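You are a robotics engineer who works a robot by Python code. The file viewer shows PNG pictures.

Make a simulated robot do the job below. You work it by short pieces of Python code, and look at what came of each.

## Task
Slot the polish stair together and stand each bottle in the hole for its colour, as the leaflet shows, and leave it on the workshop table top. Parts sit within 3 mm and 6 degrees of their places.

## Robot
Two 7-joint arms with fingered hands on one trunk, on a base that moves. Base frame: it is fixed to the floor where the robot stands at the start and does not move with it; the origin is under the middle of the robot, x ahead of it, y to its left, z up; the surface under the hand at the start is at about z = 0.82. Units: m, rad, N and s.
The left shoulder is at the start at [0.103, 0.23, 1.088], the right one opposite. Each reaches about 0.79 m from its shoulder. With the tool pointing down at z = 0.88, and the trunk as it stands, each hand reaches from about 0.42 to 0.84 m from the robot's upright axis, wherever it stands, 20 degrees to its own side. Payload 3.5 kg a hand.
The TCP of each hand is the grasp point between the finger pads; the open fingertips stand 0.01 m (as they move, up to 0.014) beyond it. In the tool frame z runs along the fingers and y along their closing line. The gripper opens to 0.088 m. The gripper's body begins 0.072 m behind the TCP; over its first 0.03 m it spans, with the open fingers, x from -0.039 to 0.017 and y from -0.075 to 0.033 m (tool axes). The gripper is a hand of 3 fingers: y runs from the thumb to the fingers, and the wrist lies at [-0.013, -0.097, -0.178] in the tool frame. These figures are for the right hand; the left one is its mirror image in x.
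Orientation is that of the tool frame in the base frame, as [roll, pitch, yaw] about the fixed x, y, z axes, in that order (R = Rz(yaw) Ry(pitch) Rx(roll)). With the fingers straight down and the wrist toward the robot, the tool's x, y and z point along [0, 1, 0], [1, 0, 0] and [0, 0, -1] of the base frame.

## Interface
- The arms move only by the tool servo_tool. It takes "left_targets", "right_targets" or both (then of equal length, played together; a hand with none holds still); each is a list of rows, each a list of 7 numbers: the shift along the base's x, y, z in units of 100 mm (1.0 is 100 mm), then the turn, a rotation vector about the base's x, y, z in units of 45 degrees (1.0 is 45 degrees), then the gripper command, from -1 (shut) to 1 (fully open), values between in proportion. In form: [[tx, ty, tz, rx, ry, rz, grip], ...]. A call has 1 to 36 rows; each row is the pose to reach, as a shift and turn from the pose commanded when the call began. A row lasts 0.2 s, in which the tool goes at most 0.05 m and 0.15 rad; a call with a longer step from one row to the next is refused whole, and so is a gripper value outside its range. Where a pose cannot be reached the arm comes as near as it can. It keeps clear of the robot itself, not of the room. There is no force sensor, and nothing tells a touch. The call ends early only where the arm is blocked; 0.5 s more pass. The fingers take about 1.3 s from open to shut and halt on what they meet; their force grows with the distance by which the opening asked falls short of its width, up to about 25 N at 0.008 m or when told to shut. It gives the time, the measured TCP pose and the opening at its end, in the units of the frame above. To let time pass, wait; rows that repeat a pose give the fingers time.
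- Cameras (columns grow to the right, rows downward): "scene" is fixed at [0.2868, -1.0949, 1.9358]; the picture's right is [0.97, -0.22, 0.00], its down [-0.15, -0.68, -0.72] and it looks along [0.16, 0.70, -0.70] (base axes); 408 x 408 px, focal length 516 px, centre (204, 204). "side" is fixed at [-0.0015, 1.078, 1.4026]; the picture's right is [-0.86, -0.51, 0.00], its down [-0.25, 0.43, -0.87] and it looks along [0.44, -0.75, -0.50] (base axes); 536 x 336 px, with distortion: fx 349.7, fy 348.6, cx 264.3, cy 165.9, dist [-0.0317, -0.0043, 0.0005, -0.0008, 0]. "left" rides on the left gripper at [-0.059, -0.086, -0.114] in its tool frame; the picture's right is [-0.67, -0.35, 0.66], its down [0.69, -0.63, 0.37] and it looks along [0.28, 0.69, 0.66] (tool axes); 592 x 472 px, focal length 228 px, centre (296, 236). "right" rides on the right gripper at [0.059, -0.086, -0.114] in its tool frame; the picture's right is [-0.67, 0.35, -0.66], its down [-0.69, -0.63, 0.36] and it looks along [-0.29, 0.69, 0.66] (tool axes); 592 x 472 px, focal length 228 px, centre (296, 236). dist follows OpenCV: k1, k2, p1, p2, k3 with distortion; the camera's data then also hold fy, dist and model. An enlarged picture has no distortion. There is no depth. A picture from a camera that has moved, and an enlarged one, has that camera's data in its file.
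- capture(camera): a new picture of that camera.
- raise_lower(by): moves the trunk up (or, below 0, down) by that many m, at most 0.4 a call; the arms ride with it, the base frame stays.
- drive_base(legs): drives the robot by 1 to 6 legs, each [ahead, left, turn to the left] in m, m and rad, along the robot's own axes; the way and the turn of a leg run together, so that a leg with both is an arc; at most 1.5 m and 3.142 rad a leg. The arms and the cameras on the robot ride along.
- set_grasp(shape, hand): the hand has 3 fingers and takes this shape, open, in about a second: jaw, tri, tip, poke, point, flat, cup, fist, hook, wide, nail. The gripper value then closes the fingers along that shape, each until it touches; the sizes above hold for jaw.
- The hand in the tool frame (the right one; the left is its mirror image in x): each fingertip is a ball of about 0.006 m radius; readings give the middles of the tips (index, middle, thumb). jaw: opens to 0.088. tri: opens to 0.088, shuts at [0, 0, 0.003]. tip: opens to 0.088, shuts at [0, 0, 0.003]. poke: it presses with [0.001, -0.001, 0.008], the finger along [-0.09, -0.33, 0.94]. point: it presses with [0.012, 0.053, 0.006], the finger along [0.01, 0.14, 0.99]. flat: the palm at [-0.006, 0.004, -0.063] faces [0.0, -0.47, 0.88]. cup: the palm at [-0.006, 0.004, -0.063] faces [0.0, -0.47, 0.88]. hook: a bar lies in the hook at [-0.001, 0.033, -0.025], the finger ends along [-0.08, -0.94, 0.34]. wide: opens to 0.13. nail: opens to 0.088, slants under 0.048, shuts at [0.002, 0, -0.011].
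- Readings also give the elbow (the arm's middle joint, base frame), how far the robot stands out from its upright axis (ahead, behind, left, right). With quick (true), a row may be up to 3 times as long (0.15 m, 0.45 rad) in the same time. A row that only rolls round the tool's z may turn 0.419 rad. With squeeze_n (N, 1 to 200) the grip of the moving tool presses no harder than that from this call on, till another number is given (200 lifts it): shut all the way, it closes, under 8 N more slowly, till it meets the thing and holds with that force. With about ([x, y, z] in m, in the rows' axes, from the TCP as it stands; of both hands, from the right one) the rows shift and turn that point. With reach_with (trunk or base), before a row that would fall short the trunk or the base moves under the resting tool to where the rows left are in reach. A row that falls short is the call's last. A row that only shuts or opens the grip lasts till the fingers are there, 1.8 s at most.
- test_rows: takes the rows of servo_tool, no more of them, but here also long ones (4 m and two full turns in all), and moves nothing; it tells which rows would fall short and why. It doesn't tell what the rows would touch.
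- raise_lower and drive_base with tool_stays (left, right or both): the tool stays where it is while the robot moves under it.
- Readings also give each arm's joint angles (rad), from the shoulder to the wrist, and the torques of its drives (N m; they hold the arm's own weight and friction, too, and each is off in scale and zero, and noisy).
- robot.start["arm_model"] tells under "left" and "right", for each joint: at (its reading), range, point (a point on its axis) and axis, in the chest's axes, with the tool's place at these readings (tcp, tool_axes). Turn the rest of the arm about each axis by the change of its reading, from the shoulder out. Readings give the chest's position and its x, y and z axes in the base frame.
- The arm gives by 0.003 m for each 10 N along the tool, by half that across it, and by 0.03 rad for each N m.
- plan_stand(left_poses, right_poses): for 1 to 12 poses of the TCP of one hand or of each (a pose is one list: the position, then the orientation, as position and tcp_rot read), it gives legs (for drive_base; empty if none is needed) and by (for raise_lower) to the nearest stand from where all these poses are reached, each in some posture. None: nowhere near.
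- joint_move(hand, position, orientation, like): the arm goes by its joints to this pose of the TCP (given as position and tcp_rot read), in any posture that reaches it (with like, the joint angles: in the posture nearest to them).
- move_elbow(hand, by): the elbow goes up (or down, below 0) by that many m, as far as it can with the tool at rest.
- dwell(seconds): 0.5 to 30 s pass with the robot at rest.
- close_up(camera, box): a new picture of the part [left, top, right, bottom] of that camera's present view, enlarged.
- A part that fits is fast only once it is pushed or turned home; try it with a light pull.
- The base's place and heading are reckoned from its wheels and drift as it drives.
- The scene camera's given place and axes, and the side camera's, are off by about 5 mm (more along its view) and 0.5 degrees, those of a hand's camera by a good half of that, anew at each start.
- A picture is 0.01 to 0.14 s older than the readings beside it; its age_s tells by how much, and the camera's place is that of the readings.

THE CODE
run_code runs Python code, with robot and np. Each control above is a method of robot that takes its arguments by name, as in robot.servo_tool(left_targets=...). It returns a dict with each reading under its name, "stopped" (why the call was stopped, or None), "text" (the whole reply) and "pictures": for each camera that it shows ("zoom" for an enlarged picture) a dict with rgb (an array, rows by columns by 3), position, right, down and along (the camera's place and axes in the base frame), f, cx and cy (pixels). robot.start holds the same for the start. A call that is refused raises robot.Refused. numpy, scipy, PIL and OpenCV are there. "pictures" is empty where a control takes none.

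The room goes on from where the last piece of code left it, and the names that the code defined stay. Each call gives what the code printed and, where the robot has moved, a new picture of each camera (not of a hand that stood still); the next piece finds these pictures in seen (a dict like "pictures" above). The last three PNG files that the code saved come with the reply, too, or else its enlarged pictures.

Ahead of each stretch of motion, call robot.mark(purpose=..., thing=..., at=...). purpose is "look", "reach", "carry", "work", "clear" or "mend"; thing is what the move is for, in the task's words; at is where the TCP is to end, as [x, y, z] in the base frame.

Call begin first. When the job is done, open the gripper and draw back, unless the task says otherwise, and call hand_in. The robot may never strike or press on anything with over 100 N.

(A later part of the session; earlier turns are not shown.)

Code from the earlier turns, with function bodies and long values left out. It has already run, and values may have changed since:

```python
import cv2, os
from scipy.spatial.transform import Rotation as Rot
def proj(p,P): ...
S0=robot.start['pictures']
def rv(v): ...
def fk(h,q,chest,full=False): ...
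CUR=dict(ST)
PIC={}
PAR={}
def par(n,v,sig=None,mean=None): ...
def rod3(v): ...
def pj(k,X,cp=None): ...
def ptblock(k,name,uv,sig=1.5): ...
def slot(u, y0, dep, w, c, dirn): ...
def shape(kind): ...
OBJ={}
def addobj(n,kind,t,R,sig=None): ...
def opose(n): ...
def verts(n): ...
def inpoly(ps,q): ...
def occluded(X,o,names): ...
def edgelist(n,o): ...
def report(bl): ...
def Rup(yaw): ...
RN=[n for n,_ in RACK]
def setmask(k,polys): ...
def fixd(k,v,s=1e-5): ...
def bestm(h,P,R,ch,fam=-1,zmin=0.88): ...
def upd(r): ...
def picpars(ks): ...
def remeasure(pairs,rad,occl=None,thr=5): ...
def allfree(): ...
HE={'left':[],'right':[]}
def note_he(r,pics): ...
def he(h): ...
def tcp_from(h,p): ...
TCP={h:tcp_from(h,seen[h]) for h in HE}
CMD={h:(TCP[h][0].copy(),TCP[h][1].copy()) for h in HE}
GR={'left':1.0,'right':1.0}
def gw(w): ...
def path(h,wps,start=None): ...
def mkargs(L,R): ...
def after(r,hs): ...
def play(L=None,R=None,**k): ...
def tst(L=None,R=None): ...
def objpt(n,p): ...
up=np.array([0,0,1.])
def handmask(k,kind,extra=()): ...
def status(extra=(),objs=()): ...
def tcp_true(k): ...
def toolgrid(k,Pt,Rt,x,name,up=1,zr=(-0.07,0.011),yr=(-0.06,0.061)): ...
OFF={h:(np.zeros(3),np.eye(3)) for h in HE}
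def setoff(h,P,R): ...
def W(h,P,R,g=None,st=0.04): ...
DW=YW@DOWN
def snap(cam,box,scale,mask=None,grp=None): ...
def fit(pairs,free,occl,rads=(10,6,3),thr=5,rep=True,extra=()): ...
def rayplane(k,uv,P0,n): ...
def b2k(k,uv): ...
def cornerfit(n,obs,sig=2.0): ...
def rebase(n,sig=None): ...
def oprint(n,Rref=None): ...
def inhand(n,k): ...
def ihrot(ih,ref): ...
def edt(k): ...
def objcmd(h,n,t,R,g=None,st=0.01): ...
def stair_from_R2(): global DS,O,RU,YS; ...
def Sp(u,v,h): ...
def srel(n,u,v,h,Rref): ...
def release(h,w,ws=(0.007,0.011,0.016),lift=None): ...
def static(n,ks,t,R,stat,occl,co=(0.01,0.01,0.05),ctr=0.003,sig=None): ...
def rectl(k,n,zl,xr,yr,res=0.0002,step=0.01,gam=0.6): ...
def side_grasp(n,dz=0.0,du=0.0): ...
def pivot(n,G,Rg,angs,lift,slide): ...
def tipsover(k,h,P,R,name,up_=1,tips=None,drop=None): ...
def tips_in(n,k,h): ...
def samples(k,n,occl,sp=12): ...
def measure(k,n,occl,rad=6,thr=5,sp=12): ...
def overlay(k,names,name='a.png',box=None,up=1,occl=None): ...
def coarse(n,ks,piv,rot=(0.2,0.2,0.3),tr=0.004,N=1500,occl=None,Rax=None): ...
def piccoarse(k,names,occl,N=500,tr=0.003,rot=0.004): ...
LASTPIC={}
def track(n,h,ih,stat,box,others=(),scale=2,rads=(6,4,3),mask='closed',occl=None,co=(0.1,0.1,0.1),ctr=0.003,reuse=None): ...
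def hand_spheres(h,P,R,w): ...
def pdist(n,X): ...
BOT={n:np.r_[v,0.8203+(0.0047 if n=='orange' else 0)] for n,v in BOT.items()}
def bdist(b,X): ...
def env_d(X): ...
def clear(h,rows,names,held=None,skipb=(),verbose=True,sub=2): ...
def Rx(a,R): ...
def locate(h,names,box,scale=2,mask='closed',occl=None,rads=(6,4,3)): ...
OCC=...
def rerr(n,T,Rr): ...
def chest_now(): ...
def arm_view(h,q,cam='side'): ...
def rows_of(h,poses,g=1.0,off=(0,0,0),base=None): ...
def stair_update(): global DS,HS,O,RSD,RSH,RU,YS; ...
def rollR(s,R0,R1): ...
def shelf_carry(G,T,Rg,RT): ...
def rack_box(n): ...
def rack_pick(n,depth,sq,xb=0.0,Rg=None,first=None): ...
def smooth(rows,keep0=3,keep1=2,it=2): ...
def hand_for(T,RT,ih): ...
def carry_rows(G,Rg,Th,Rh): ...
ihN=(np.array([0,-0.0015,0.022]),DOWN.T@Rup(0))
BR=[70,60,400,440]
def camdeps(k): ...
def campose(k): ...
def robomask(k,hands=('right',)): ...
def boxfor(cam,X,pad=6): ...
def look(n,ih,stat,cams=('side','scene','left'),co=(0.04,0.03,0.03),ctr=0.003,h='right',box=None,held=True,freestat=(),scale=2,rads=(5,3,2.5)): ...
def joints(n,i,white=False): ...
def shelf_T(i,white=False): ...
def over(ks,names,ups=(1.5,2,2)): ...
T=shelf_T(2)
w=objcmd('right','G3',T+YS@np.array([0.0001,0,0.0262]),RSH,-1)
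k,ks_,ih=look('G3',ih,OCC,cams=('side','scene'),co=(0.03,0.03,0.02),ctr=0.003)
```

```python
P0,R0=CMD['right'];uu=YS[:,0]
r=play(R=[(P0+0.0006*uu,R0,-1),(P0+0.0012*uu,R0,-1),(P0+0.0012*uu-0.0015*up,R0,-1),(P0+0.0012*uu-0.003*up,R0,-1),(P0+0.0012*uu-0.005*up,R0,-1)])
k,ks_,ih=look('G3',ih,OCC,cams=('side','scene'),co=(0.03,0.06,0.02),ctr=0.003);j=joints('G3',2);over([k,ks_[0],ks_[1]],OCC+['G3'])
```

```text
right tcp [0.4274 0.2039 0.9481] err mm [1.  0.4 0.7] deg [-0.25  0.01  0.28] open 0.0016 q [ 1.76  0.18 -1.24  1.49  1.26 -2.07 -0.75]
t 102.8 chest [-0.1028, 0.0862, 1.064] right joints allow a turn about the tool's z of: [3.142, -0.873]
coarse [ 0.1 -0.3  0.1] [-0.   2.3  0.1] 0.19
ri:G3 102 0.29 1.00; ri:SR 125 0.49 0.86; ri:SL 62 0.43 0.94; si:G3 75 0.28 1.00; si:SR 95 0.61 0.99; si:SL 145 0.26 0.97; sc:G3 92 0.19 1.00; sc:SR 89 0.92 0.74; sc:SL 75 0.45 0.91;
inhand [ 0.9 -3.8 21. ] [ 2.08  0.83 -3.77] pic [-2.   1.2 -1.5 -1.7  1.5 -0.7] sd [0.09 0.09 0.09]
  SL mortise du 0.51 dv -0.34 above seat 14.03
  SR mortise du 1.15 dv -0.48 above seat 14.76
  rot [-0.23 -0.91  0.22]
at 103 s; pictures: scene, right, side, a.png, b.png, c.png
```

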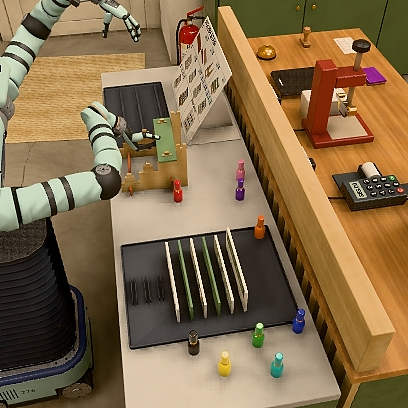

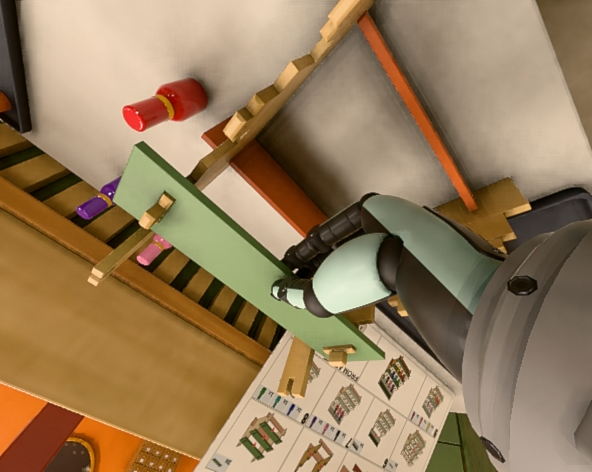

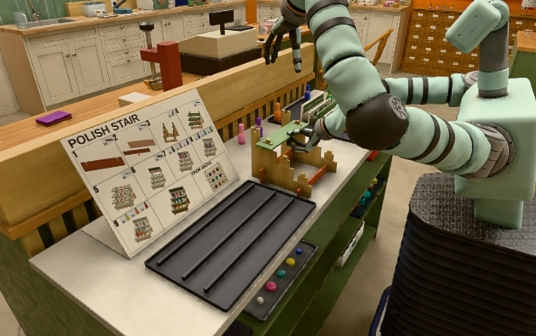

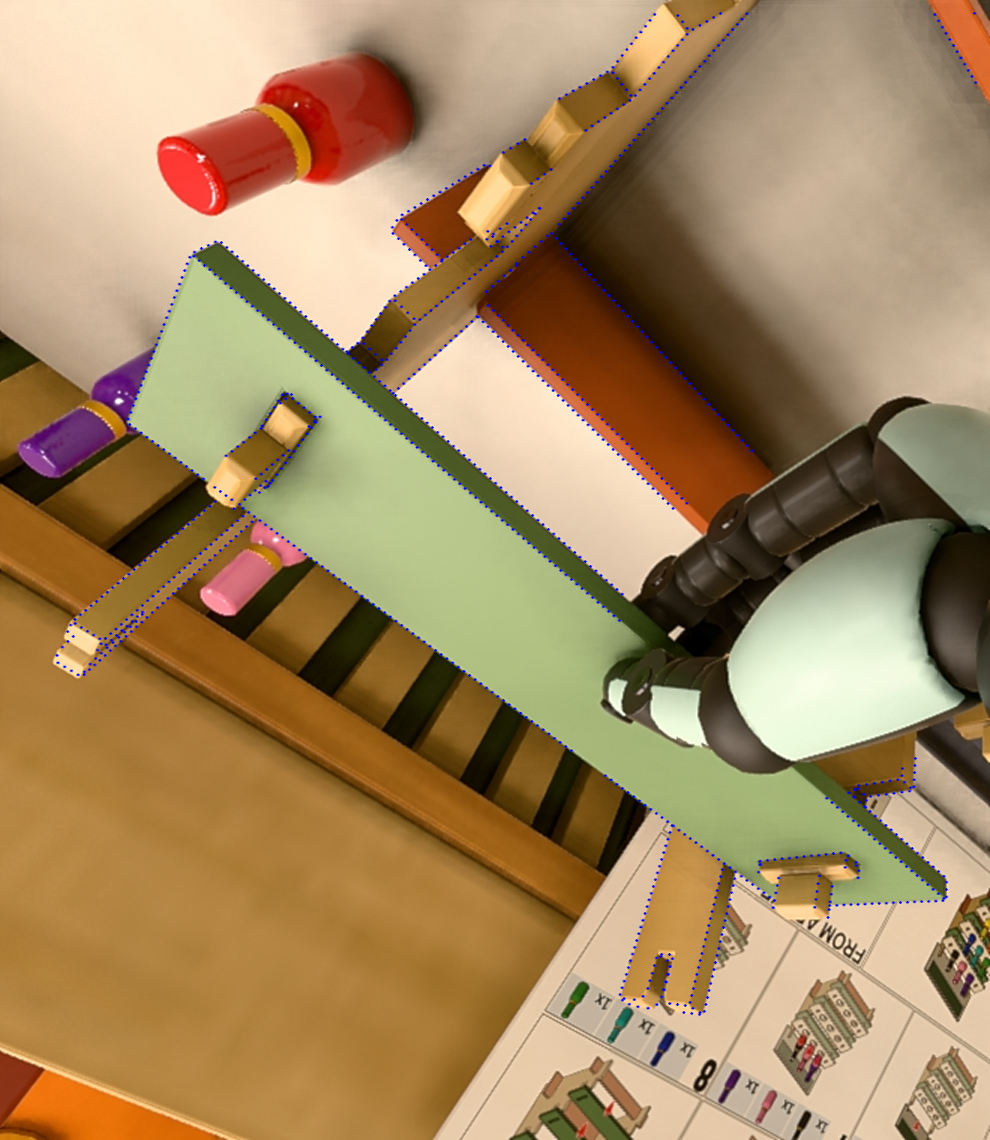

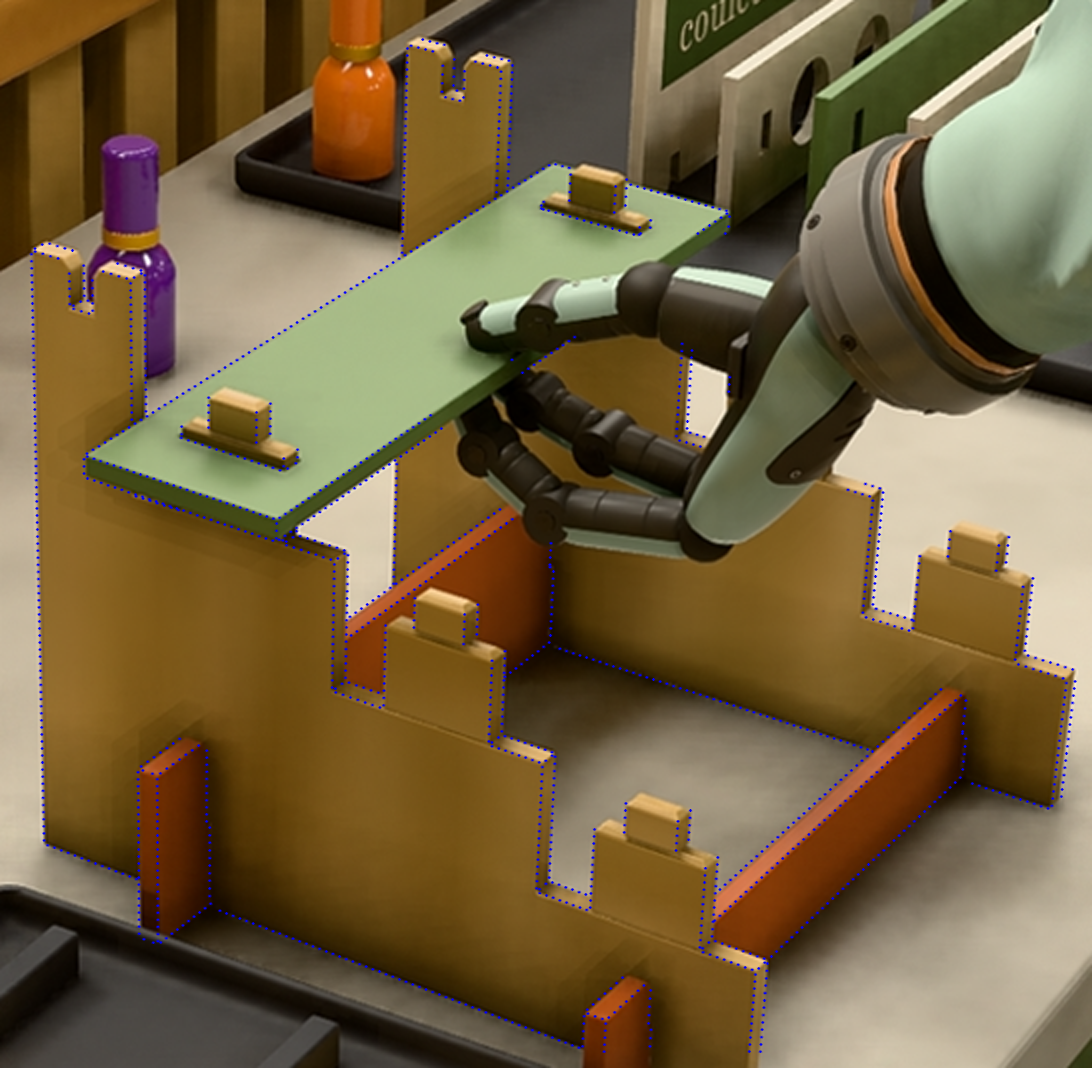

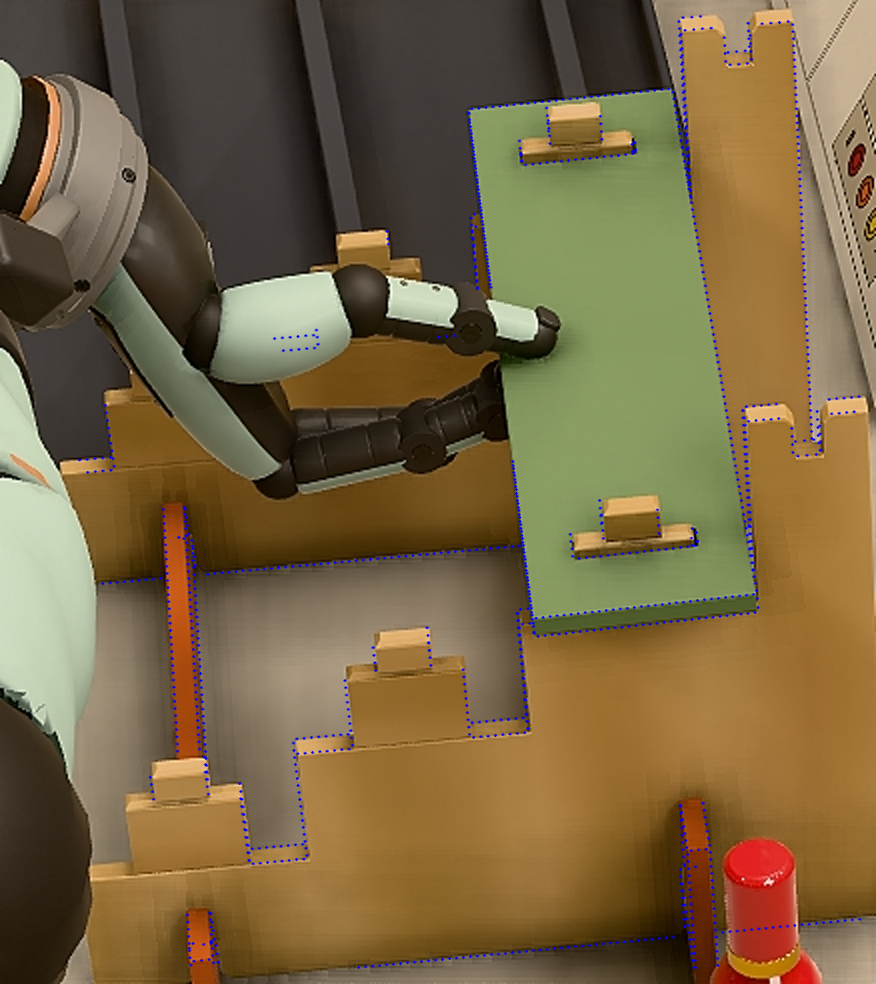

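```python
P0,R0=CMD['right']
P1=P0-0.0004*uu-0.0158*up
r=play(R=path('right',[(P0-0.0004*uu-0.003*up,R0,-1,0.003),(P1,R0,-1,0.003)]))
k,ks_,ih=look('G3',ih,OCC,cams=('side','scene'),co=(0.03,0.04,0.02),ctr=0.003,freestat=OCC);j=joints('G3',2)
if j[:,2].max()<1.2:
    robot.mark(purpose='clear',thing='green shelf',at=[float(x) for x in P1-0.035*uu+0.02*up])
    P2=P1+0.001*up;g=gw(0.0135)
    r=play(R=[(P2,R0,gw(0.008)),(P2,R0,g),(P2-0.008*uu,R0,g),(P2-0.022*uu+0.002*up,R0,g),(P2-0.035*uu+0.02*up,R0,g)])
    k,ks_,_=look('G3',ih,OCC,cams=('side','scene'),co=None,held=False,freestat=OCC);j=joints('G3',2)
over([k,ks_[0],ks_[1]],OCC+['G3'])
```

```text
right tcp [0.4268 0.2044 0.9334] err mm [0.7 0.8 1.8] deg [-0.3  -0.03  0.22] open 0.0017 q [ 1.74  0.17 -1.27  1.48  1.22 -2.04 -0.75]
t 104.4 chest [-0.1032, 0.0863, 1.0641] right joints allow a turn about the tool's z of: [3.142, -0.873]
coarse [ 0.3 -0.4  0.3] [0.6 1.3 0.3] 0.21
ri:G3 96 0.29 0.99; ri:SR 152 0.34 0.96; ri:SL 79 0.44 0.94; si:G3 71 0.15 1.00; si:SR 100 0.21 0.98; si:SL 145 0.26 0.98; sc:G3 89 0.30 0.99; sc:SR 94 0.30 0.95; sc:SL 84 0.26 0.95;
inhand [ 0.7 -3.7 21. ] [ 0.96  0.84 -3.59] pic [-1.1  0.1 -1.1  0.4  1.8  0.4] sd [0.23 0.31 0.16]
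  SL mortise du 0.12 dv -0.44 above seat 0.03
  SR mortise du 0.49 dv -0.24 above seat 0.05
  rot [0.01 0.19 0.25]
right tcp [0.3911 0.2075 0.9537] err mm [-0.1  1.1  1.1] deg [-0.27  0.15  0.28] open 0.0129 q [ 1.74  0.15 -1.23  1.59  1.34 -2.23 -0.61]
t 106.7 chest [-0.105, 0.0859, 1.0683] right joints allow a turn about the tool's z of: [3.142, -0.873]
ri:G3 85 0.31 0.96; ri:SR 140 0.36 0.94; ri:SL 50 0.31 0.98; si:G3 81 0.20 1.00; si:SR 112 0.19 0.98; si:SL 148 0.23 0.98; sc:G3 102 0.27 1.00; sc:SR 99 0.30 0.97; sc:SL 93 0.22 0.96;
inhand [ 2.3 15.4 56.9] [ 1.03  0.97 -3.57] pic [-0.6 -0.2 -1.4 -0.1  1.3  0.2] sd [0.23 0.31 0.16]
  SL mortise du 0.47 dv -0.35 above seat 0.09
  SR mortise du 0.60 dv -0.28 above seat 0.01
  rot [0.01 0.28 0.16]
at 107 s; pictures: scene, right, side, a.png, b.png, c.png
```

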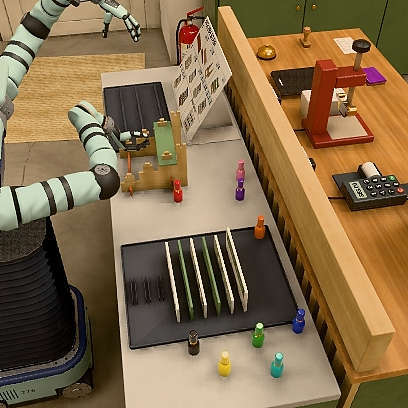

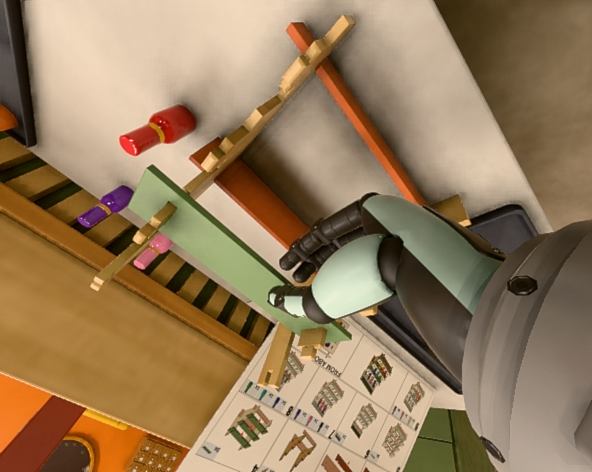

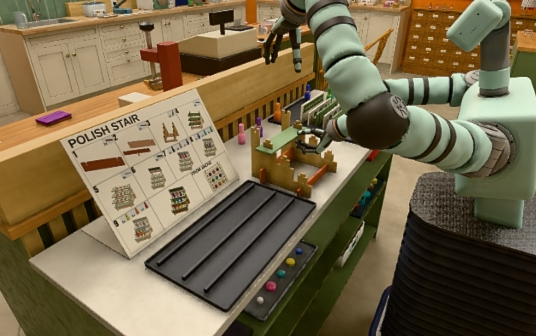

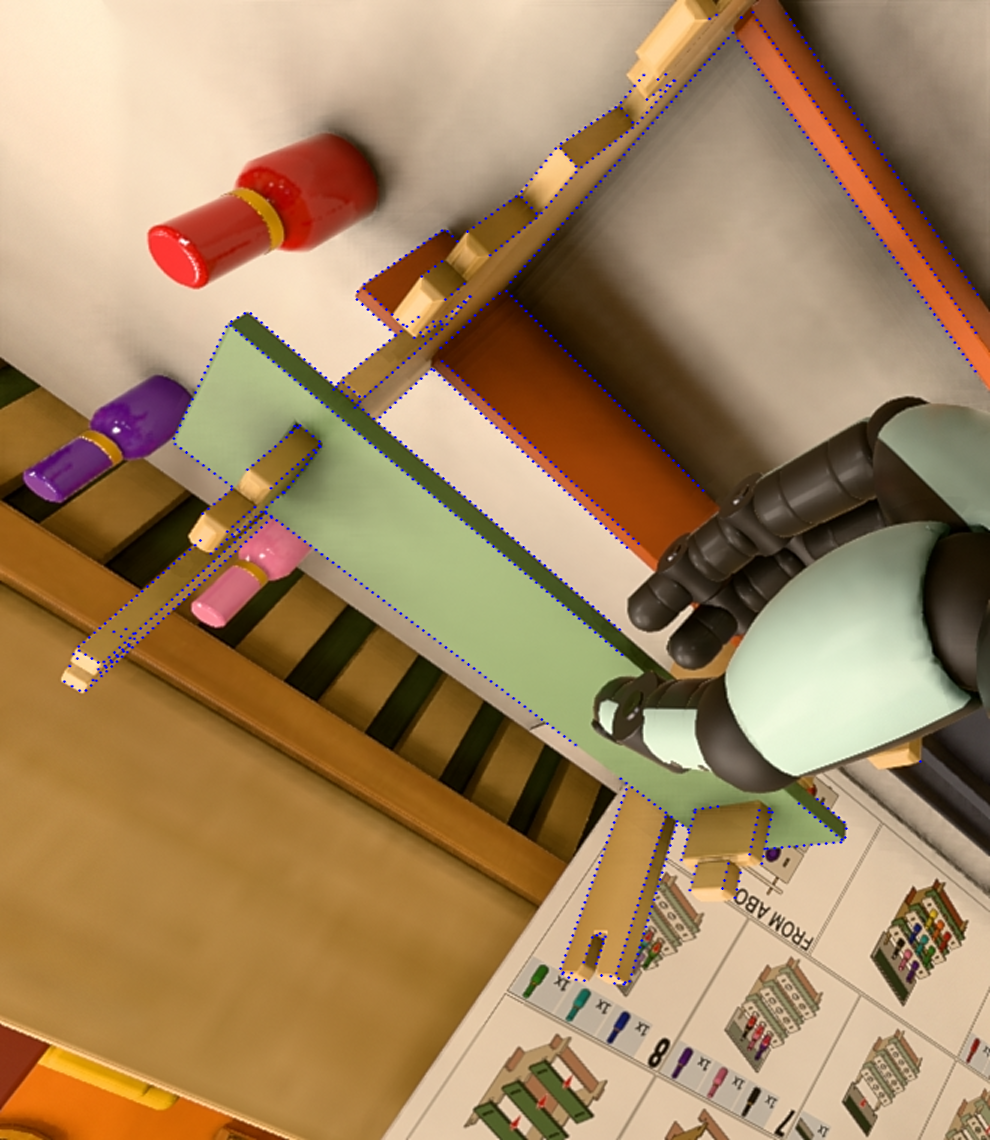

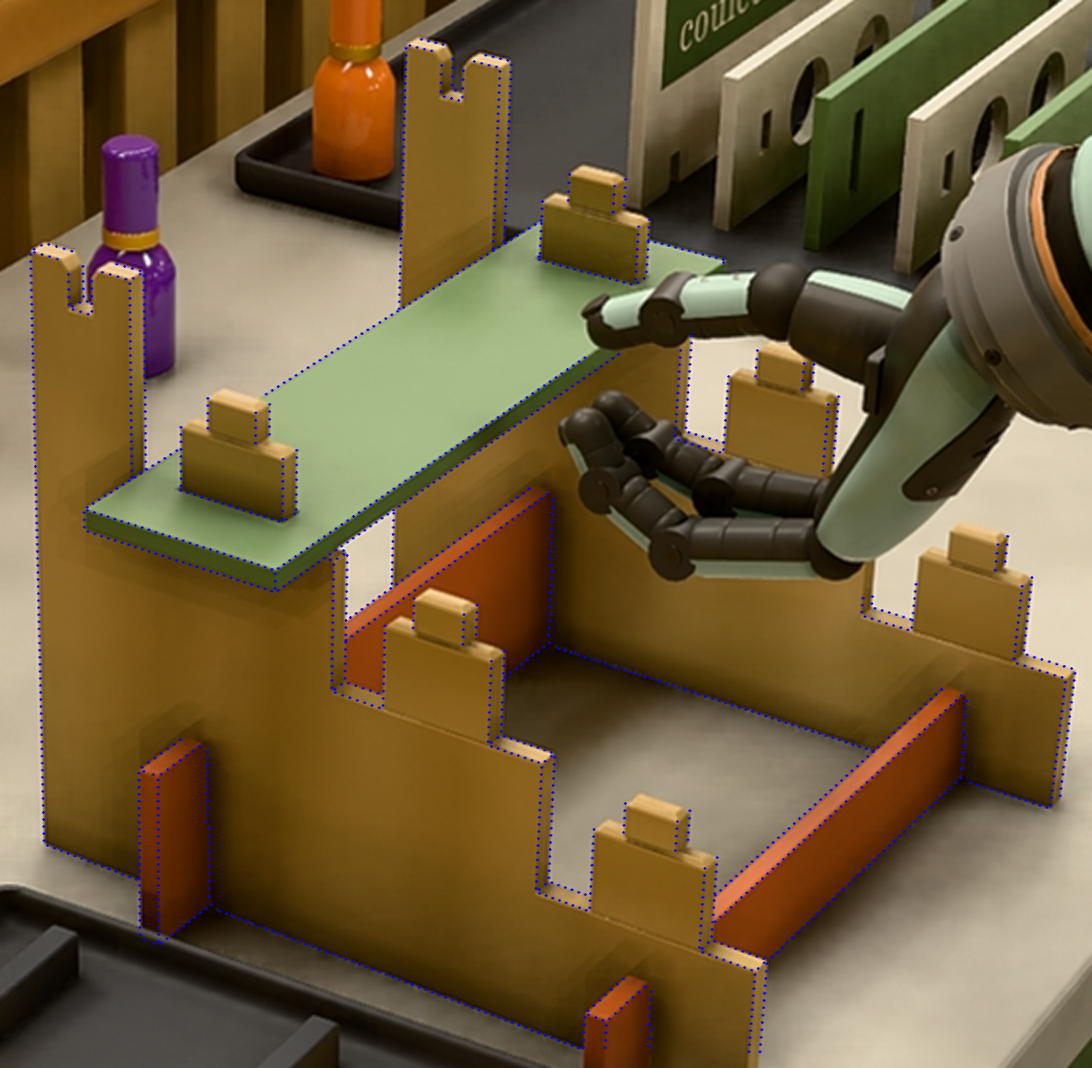

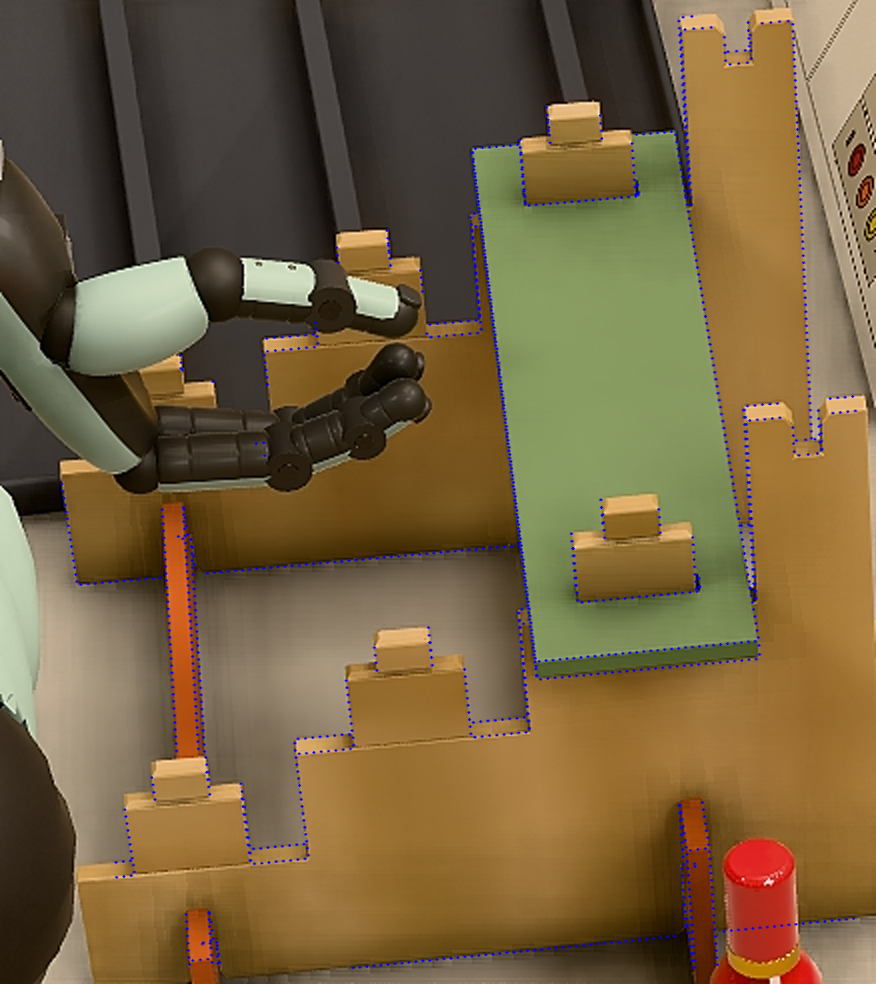

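```python
import inspect
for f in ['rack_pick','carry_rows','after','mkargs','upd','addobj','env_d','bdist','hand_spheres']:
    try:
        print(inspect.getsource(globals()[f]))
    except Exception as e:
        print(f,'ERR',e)
print(CMD,GR,OFF,TCP)
print(list(OBJ.keys()),RN,OCC,BOT)
print(ihN)
stair_update()
```

```text
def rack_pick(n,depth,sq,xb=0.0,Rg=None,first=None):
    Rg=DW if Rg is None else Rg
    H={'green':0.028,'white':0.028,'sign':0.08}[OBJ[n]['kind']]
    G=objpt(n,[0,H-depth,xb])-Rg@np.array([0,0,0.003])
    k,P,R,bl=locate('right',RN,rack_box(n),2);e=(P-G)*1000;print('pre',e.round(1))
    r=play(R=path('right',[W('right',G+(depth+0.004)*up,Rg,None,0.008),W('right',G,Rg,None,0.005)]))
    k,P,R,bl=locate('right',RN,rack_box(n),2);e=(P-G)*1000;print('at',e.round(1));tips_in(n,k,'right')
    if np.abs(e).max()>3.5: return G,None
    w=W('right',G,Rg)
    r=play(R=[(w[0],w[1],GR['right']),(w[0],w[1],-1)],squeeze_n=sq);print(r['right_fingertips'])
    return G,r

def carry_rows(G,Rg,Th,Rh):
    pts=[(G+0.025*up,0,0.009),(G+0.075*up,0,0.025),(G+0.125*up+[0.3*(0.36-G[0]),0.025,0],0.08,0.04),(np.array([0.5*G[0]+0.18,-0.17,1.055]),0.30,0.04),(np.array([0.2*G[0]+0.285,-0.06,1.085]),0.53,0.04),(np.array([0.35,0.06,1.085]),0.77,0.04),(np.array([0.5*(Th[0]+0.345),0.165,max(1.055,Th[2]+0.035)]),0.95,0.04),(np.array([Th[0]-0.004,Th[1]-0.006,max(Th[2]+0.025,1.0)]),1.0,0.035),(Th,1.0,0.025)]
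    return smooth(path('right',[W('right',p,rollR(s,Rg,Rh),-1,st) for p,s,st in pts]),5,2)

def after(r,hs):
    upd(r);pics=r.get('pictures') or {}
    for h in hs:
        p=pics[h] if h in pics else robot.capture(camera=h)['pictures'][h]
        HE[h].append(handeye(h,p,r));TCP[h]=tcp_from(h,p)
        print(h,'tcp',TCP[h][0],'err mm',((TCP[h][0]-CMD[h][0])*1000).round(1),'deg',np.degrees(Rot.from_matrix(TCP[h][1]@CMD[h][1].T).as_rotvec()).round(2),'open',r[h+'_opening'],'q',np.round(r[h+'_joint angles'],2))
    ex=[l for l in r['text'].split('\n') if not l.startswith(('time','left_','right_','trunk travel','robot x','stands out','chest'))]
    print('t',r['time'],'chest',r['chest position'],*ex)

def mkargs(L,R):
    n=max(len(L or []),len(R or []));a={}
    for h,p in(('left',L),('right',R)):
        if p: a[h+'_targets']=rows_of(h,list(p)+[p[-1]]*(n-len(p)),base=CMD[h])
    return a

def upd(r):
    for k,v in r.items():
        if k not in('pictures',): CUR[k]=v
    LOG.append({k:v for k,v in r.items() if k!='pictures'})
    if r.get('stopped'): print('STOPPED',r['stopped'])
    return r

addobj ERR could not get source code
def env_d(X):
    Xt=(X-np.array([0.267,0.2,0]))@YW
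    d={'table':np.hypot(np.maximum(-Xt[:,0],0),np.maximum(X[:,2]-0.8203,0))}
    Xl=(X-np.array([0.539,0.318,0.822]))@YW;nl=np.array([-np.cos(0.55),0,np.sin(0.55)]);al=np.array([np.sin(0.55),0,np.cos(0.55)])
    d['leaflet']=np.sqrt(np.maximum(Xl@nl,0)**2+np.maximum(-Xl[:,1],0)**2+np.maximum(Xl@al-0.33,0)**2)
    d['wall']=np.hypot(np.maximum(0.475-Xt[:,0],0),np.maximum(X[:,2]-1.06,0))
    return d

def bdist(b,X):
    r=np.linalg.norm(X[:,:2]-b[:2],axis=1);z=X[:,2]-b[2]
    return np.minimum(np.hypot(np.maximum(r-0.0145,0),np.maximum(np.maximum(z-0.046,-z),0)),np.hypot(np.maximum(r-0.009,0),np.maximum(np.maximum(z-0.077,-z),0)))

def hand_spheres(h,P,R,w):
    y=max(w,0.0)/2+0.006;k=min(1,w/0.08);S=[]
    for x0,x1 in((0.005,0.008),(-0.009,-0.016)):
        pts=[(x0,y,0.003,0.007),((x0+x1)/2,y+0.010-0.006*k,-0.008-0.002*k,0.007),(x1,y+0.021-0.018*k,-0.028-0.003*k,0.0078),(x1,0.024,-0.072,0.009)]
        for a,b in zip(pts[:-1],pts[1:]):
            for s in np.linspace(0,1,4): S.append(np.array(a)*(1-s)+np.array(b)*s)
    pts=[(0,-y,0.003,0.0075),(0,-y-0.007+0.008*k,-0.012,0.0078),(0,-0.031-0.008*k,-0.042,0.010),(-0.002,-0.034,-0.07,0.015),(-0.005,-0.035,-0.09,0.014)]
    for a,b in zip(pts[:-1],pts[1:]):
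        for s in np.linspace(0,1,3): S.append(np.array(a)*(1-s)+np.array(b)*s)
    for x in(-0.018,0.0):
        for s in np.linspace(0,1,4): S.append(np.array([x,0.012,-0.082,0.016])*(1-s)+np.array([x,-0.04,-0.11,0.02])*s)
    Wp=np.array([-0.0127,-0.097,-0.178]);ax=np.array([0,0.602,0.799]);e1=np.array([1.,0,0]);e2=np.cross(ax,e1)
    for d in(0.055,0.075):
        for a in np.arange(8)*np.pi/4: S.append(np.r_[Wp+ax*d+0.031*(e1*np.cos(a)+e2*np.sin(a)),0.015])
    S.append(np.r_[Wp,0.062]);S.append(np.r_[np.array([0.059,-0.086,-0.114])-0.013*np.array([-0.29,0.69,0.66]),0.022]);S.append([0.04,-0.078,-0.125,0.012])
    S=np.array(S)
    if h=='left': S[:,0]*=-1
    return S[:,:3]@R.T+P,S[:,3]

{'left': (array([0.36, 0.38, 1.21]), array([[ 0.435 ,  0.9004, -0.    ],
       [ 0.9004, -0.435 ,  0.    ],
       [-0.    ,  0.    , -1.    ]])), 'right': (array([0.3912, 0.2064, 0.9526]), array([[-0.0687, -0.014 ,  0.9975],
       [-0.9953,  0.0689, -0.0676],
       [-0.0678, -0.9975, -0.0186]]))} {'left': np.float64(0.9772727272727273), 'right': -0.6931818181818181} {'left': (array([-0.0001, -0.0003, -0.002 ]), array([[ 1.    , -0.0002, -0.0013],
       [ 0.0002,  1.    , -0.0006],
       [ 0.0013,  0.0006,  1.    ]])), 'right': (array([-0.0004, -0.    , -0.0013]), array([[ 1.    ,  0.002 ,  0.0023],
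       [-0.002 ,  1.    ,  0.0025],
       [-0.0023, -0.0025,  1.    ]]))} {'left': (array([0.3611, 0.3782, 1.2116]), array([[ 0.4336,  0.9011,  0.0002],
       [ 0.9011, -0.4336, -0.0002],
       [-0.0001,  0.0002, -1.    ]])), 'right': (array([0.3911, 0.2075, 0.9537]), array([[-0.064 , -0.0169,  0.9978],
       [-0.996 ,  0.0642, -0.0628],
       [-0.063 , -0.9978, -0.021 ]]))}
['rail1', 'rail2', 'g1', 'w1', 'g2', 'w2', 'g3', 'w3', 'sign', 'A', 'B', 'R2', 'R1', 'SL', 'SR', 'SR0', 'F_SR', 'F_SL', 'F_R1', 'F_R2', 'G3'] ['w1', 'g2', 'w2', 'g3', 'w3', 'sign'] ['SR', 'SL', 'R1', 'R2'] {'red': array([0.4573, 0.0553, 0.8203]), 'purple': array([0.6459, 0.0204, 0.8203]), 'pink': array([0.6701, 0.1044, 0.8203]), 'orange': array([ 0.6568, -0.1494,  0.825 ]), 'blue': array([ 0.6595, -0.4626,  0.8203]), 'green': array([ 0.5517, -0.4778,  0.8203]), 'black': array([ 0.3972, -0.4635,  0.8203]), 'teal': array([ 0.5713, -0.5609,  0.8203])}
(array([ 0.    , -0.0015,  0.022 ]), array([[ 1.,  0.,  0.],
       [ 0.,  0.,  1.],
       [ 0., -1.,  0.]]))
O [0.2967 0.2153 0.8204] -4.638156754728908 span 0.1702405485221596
at 107 s; pictures: none, as the robot has not moved
```

```python
from PIL import Image
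a=robot.capture(camera='scene');b=robot.capture(camera='side');c=robot.capture(camera='left')
r=robot.close_up(camera='scene',box=[140,120,340,320]);Image.fromarray(r['pictures']['zoom']['rgb']).save('a.png')
r=robot.close_up(camera='side',box=[200,70,400,210]);Image.fromarray(r['pictures']['zoom']['rgb']).save('b.png')
Image.fromarray(c['pictures']['left']['rgb']).save('c.png')
```

```text
at 107 s; pictures: a.png, b.png, c.png
```

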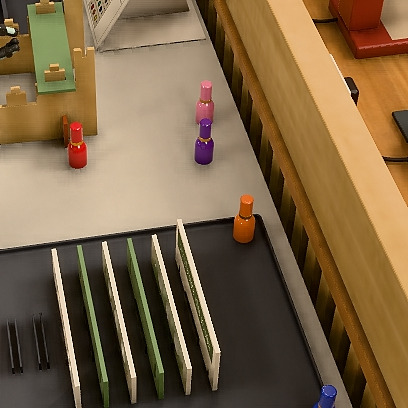

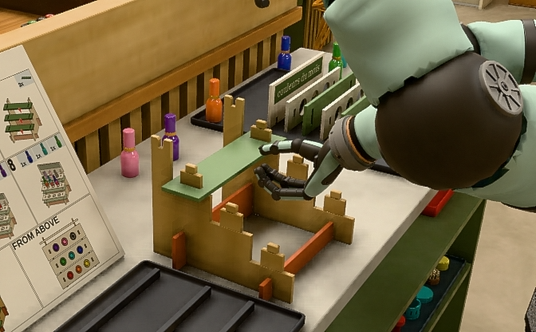

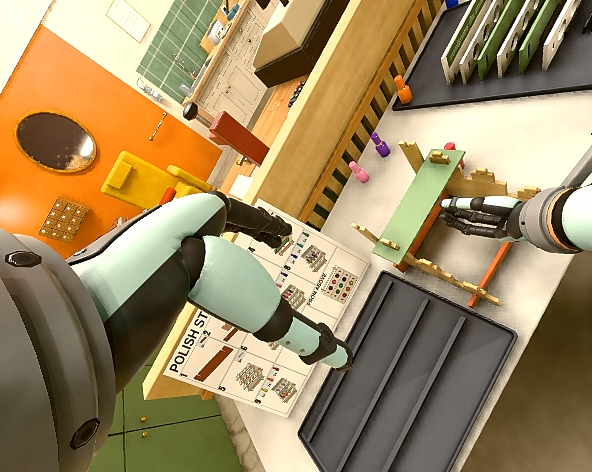

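```python
if 'G3' not in OCC: OCC.append('G3')
OFF_RACK=(np.array([-0.0005,0,-0.002]),rv(np.radians([-0.05,0.1,0])))
def back_rows(n,depth,Rg=None,g=None):
    Rg=DW if Rg is None else Rg
    H={'green':0.028,'white':0.028,'sign':0.08}[OBJ[n]['kind']]
    G=objpt(n,[0,H-depth,0])-Rg@np.array([0,0,0.003])
    P0,R0=CMD['right'];P0=P0-OFF['right'][0];Rh=R0@OFF['right'][1].T
    OFF['right']=OFF_RACK
    g=gw(0.0135) if g is None else g
    pts=[(np.array([P0[0]-0.012,P0[1]-0.015,max(P0[2]+0.035,0.985)]),0.97,0.025),(np.array([0.36,0.13,1.03]),0.86,0.04),(np.array([0.35,0.05,1.05]),0.72,0.04),(np.array([0.2*G[0]+0.285,-0.06,1.05]),0.5,0.04),(np.array([0.5*G[0]+0.18,-0.17,1.02]),0.26,0.04),(G+0.085*up+[0.15*(0.36-G[0]),0.02,0],0.05,0.04),(G+0.05*up,0,0.025),(G+0.026*up,0,0.015)]
    return G,smooth(path('right',[W('right',p,rollR(s,Rg,Rh),g,st) for p,s,st in pts]),1,2)
G,Rp=back_rows('g2',0.009);print(G,len(Rp));print(tst(R=Rp));o=clear('right',Rp,OCC+RN)
```

```text
[ 0.4153 -0.2725  0.8752] 29
every row is in reach
clear [(np.float64(12.1), 'g2', 'hand', 'row29', 's24'), (np.float64(17.4), 'w1', 'hand', 'row29', 's24'), (np.float64(17.9), 'w2', 'hand', 'row29', 's12'), (np.float64(22.4), 'G3', 'hand', 'row1', 's0')]
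at 107 s; pictures: scene, side
```

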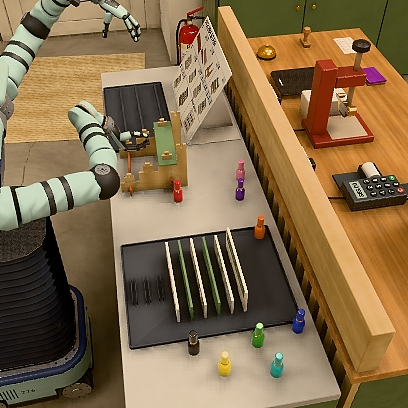

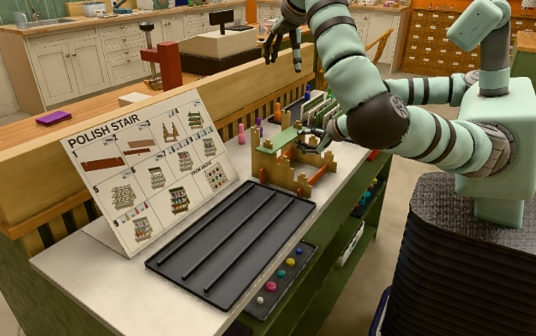

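```python
robot.mark(purpose='reach',thing='second green shelf',at=[float(x) for x in G])
r=play(R=Rp)
G,r=rack_pick('g2',0.009,9)
```

```text
right tcp [ 0.4158 -0.2719  0.9018] err mm [1.  0.6 2.6] deg [-0.23  0.1   0.02] open 0.0129 q [ 1.18  1.59 -0.9   1.92  1.54 -1.21  1.16]
t 113.0 chest [-0.1042, 0.0839, 1.0648] right joints allow a turn about the tool's z of: [1.396, -1.92]
('ri111', 'w1') 158 / 159 med 0.17 inl 0.99 | ('ri111', 'g2') 103 / 115 med 0.13 inl 0.99 | ('ri111', 'w2') 92 / 92 med 0.15 inl 1.00 | ('ri111', 'g3') 49 / 49 med 0.10 inl 0.92 | ('ri111', 'w3') 57 / 57 med 0.20 inl 0.98 | ('ri111', 'sign') 36 / 36 med 0.43 inl 1.00 | 
ri111 true tcp [ 0.415  -0.2725  0.9017] pic [-0.7 -0.4 -0.1  0.   0.3 -1.6]
off right [-0.2 -0.  -2.5] [-0.11  0.23 -0.07]
pre [-0.3  0.  26.5]
right tcp [ 0.4162 -0.2735  0.8724] err mm [ 1.  -1.  -0.3] deg [-0.39  0.11 -0.05] open 0.0129 q [ 1.12  1.57 -0.92  1.92  1.45 -1.15  1.18]
t 114.6 chest [-0.1042, 0.0839, 1.0648] right joints allow a turn about the tool's z of: [1.396, -2.094]
('ri112', 'w1') 165 / 166 med 0.12 inl 0.93 | ('ri112', 'g2') 81 / 83 med 0.23 inl 0.99 | ('ri112', 'w2') 74 / 74 med 0.18 inl 0.99 | ('ri112', 'g3') 40 / 46 med 0.07 inl 1.00 | ('ri112', 'w3') 40 / 40 med 0.40 inl 0.97 | ('ri112', 'sign') 30 / 30 med 0.52 inl 1.00 | 
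ri112 true tcp [ 0.4145 -0.2729  0.8736] pic [-1.5  0.6  1.4  0.4  1.1 -1.2]
off right [ 0.6  0.4 -0.9] [-0.16  0.37 -0.12]
at [-0.8 -0.4 -1.5]
tips in part frame [array([ 4.9, 16.6, 12.2]), array([-10.6,  18.3,  11.1]), array([ -0.5,  17.4, -12.6])]
right tcp [ 0.4173 -0.2728  0.8764] err mm [ 1.4 -0.7  2.2] deg [ 0.03  0.19 -0.07] open 0.0 q [ 1.13  1.57 -0.91  1.92  1.46 -1.15  1.18]
t 115.8 chest [-0.1042, 0.0839, 1.0648] right joints allow a turn about the tool's z of: [1.396, -2.094]
[[0.0059, 0.0044, 0.0043], [-0.009, 0.0058, 0.0013], [0.0002, -0.0103, 0.003]]
at 116 s; pictures: scene, right, side, 605_zoom.png, 608_zoom.png, 609_zoom.png
```

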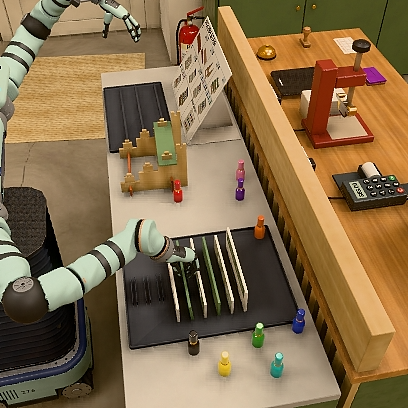

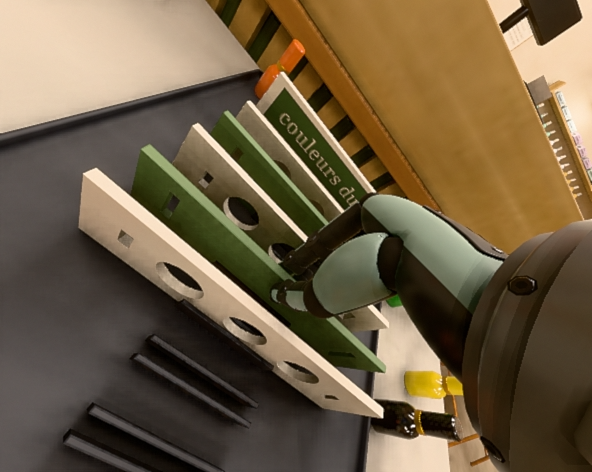

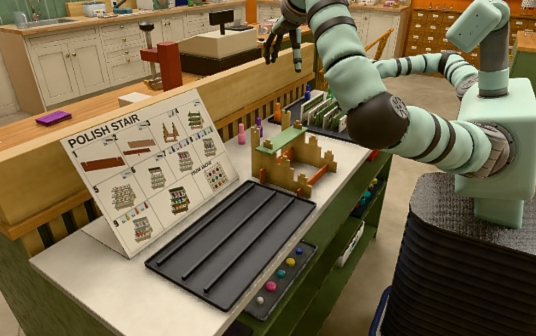

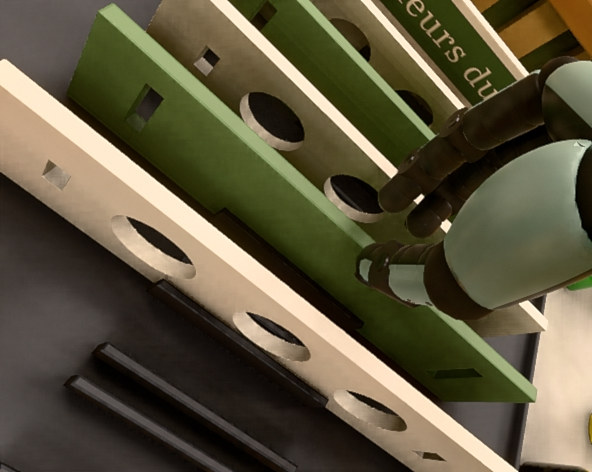

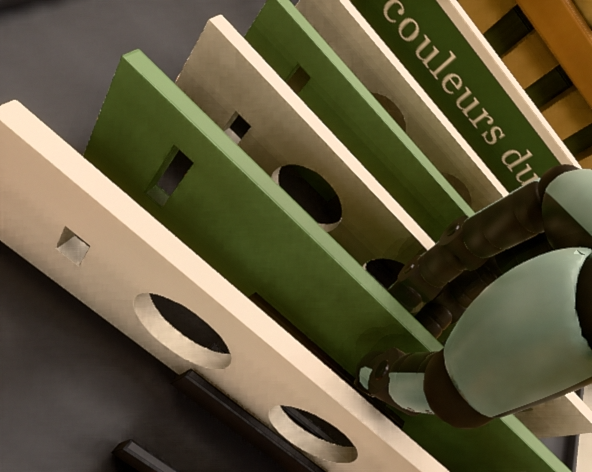

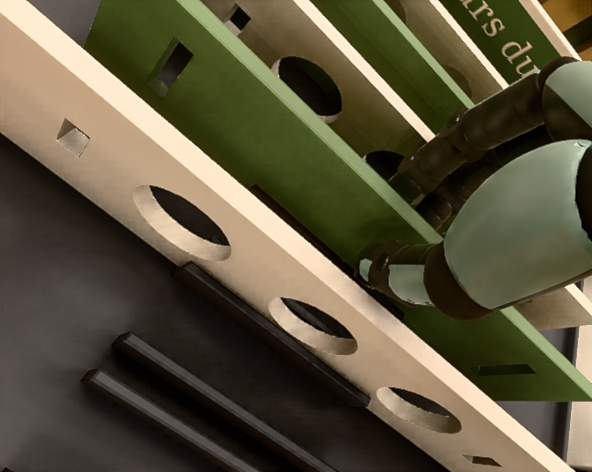

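```python
RN.remove('g2')
Th,Rh=hand_for(shelf_T(1)+YS@np.array([-0.012,0,0.06]),RSH,ihN)
Rp=carry_rows(G,DW,Th,Rh);print(len(Rp),Th);s=tst(R=Rp);print(s);o=clear('right',Rp,OCC+RN,held=('green',ihN,0.006))
if 'every row' in s and len(Rp)<=36:
    robot.mark(purpose='carry',thing='second green shelf',at=[float(x) for x in hand_for(shelf_T(1),RSH,ihN)[0]])
    r=play(R=Rp);print(r['right_fingertips'])
```

```text
33 [0.3525 0.2107 0.9579]
every row is in reach
clear [(np.float64(6.0), 'table', 'load', 'row1', 's0'), (np.float64(6.9), 'w2', 'hand', 'row1', 's15'), (np.float64(10.8), 'w1', 'hand', 'row1', 's26'), (np.float64(23.6), 'G3', 'load', 'row33', 's1'), (np.float64(26.2), 'SL', 'load', 'row33', 's2'), (np.float64(26.2), 'SR', 'load', 'row33', 's18'), (np.float64(26.4), 'w1', 'load', 'row2', 's24'), (np.float64(29.4), 'w2', 'load', 'row2', 's48')]
right tcp [0.3525 0.2084 0.96  ] err mm [-0.6 -2.7  3.1] deg [ 0.18 -0.11  0.3 ] open 0.0 q [ 1.93  0.14 -1.37  1.66  1.61 -2.32 -0.36]
t 123.5 chest [-0.1027, 0.0871, 1.0656] right joints allow a turn about the tool's z of: [3.491, -0.524]
[[0.0059, 0.0044, 0.0043], [-0.009, 0.0058, 0.0013], [0.0012, -0.0087, 0.0033]]
at 124 s; pictures: scene, right, side
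```

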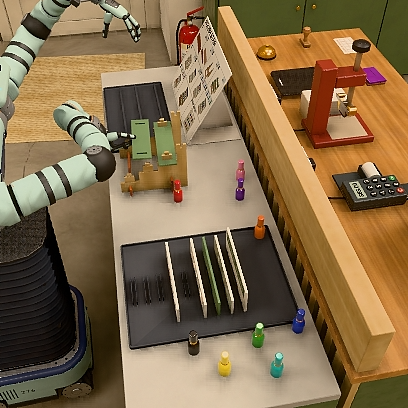

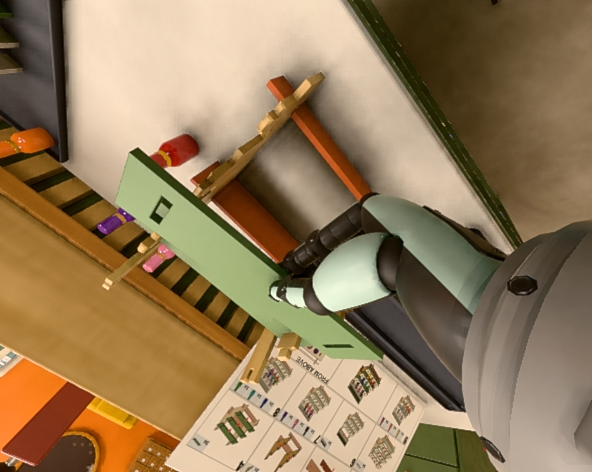

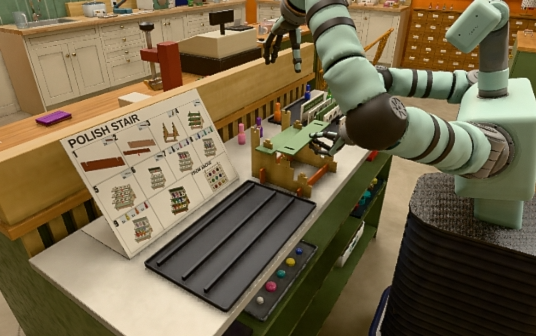

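```python
addobj('G2','green',shelf_T(1),RSH);print(OBJ['G3'].keys(),OBJ['G2'].keys())
if 'Rref' in OBJ['G3']: OBJ['G2']['Rref']=RSH
LASTPIC.pop('right',None)
ih0=(np.array([0.0007,-0.0037,0.021]),ihN[1])
k,ks,ih=look('G2',ih0,OCC,co=(0.12,0.12,0.1),ctr=0.004);joints('G2',1)
over([k]+ks,['G2']+OCC)
```

```text
dict_keys(['kind', 't0', 'R0', 'Rref']) dict_keys(['kind', 't0', 'R0'])
coarse [ 2.5 -0.   0.4] [-4.4  2.2 -0.8] 0.27
ri:G2 105 0.43 0.96; ri:SR 122 0.39 0.88; ri:SL 44 0.22 0.98; si:G2 95 0.22 0.95; si:SR 83 0.19 0.99; si:SL 145 0.27 0.96; sc:G2 83 0.16 1.00; sc:SR 104 0.30 0.95; sc:SL 70 0.24 0.96; le:G2 135 0.15 0.99; le:SR 58 0.44 0.93; le:SL 68 0.30 0.93;
inhand [ 0.3 -3.2 23.4] [-2.29  0.82 -4.54] pic [-1.7  0.3 -1.8 -1.2  2.9  1. ] sd [0.07 0.08 0.08]
  SL mortise du -11.28 dv -2.93 above seat 54.75
  SR mortise du -13.39 dv -2.03 above seat 68.33
  rot [-4.55  2.51 -0.82]
at 124 s; pictures: a.png, b.png, c.png
```

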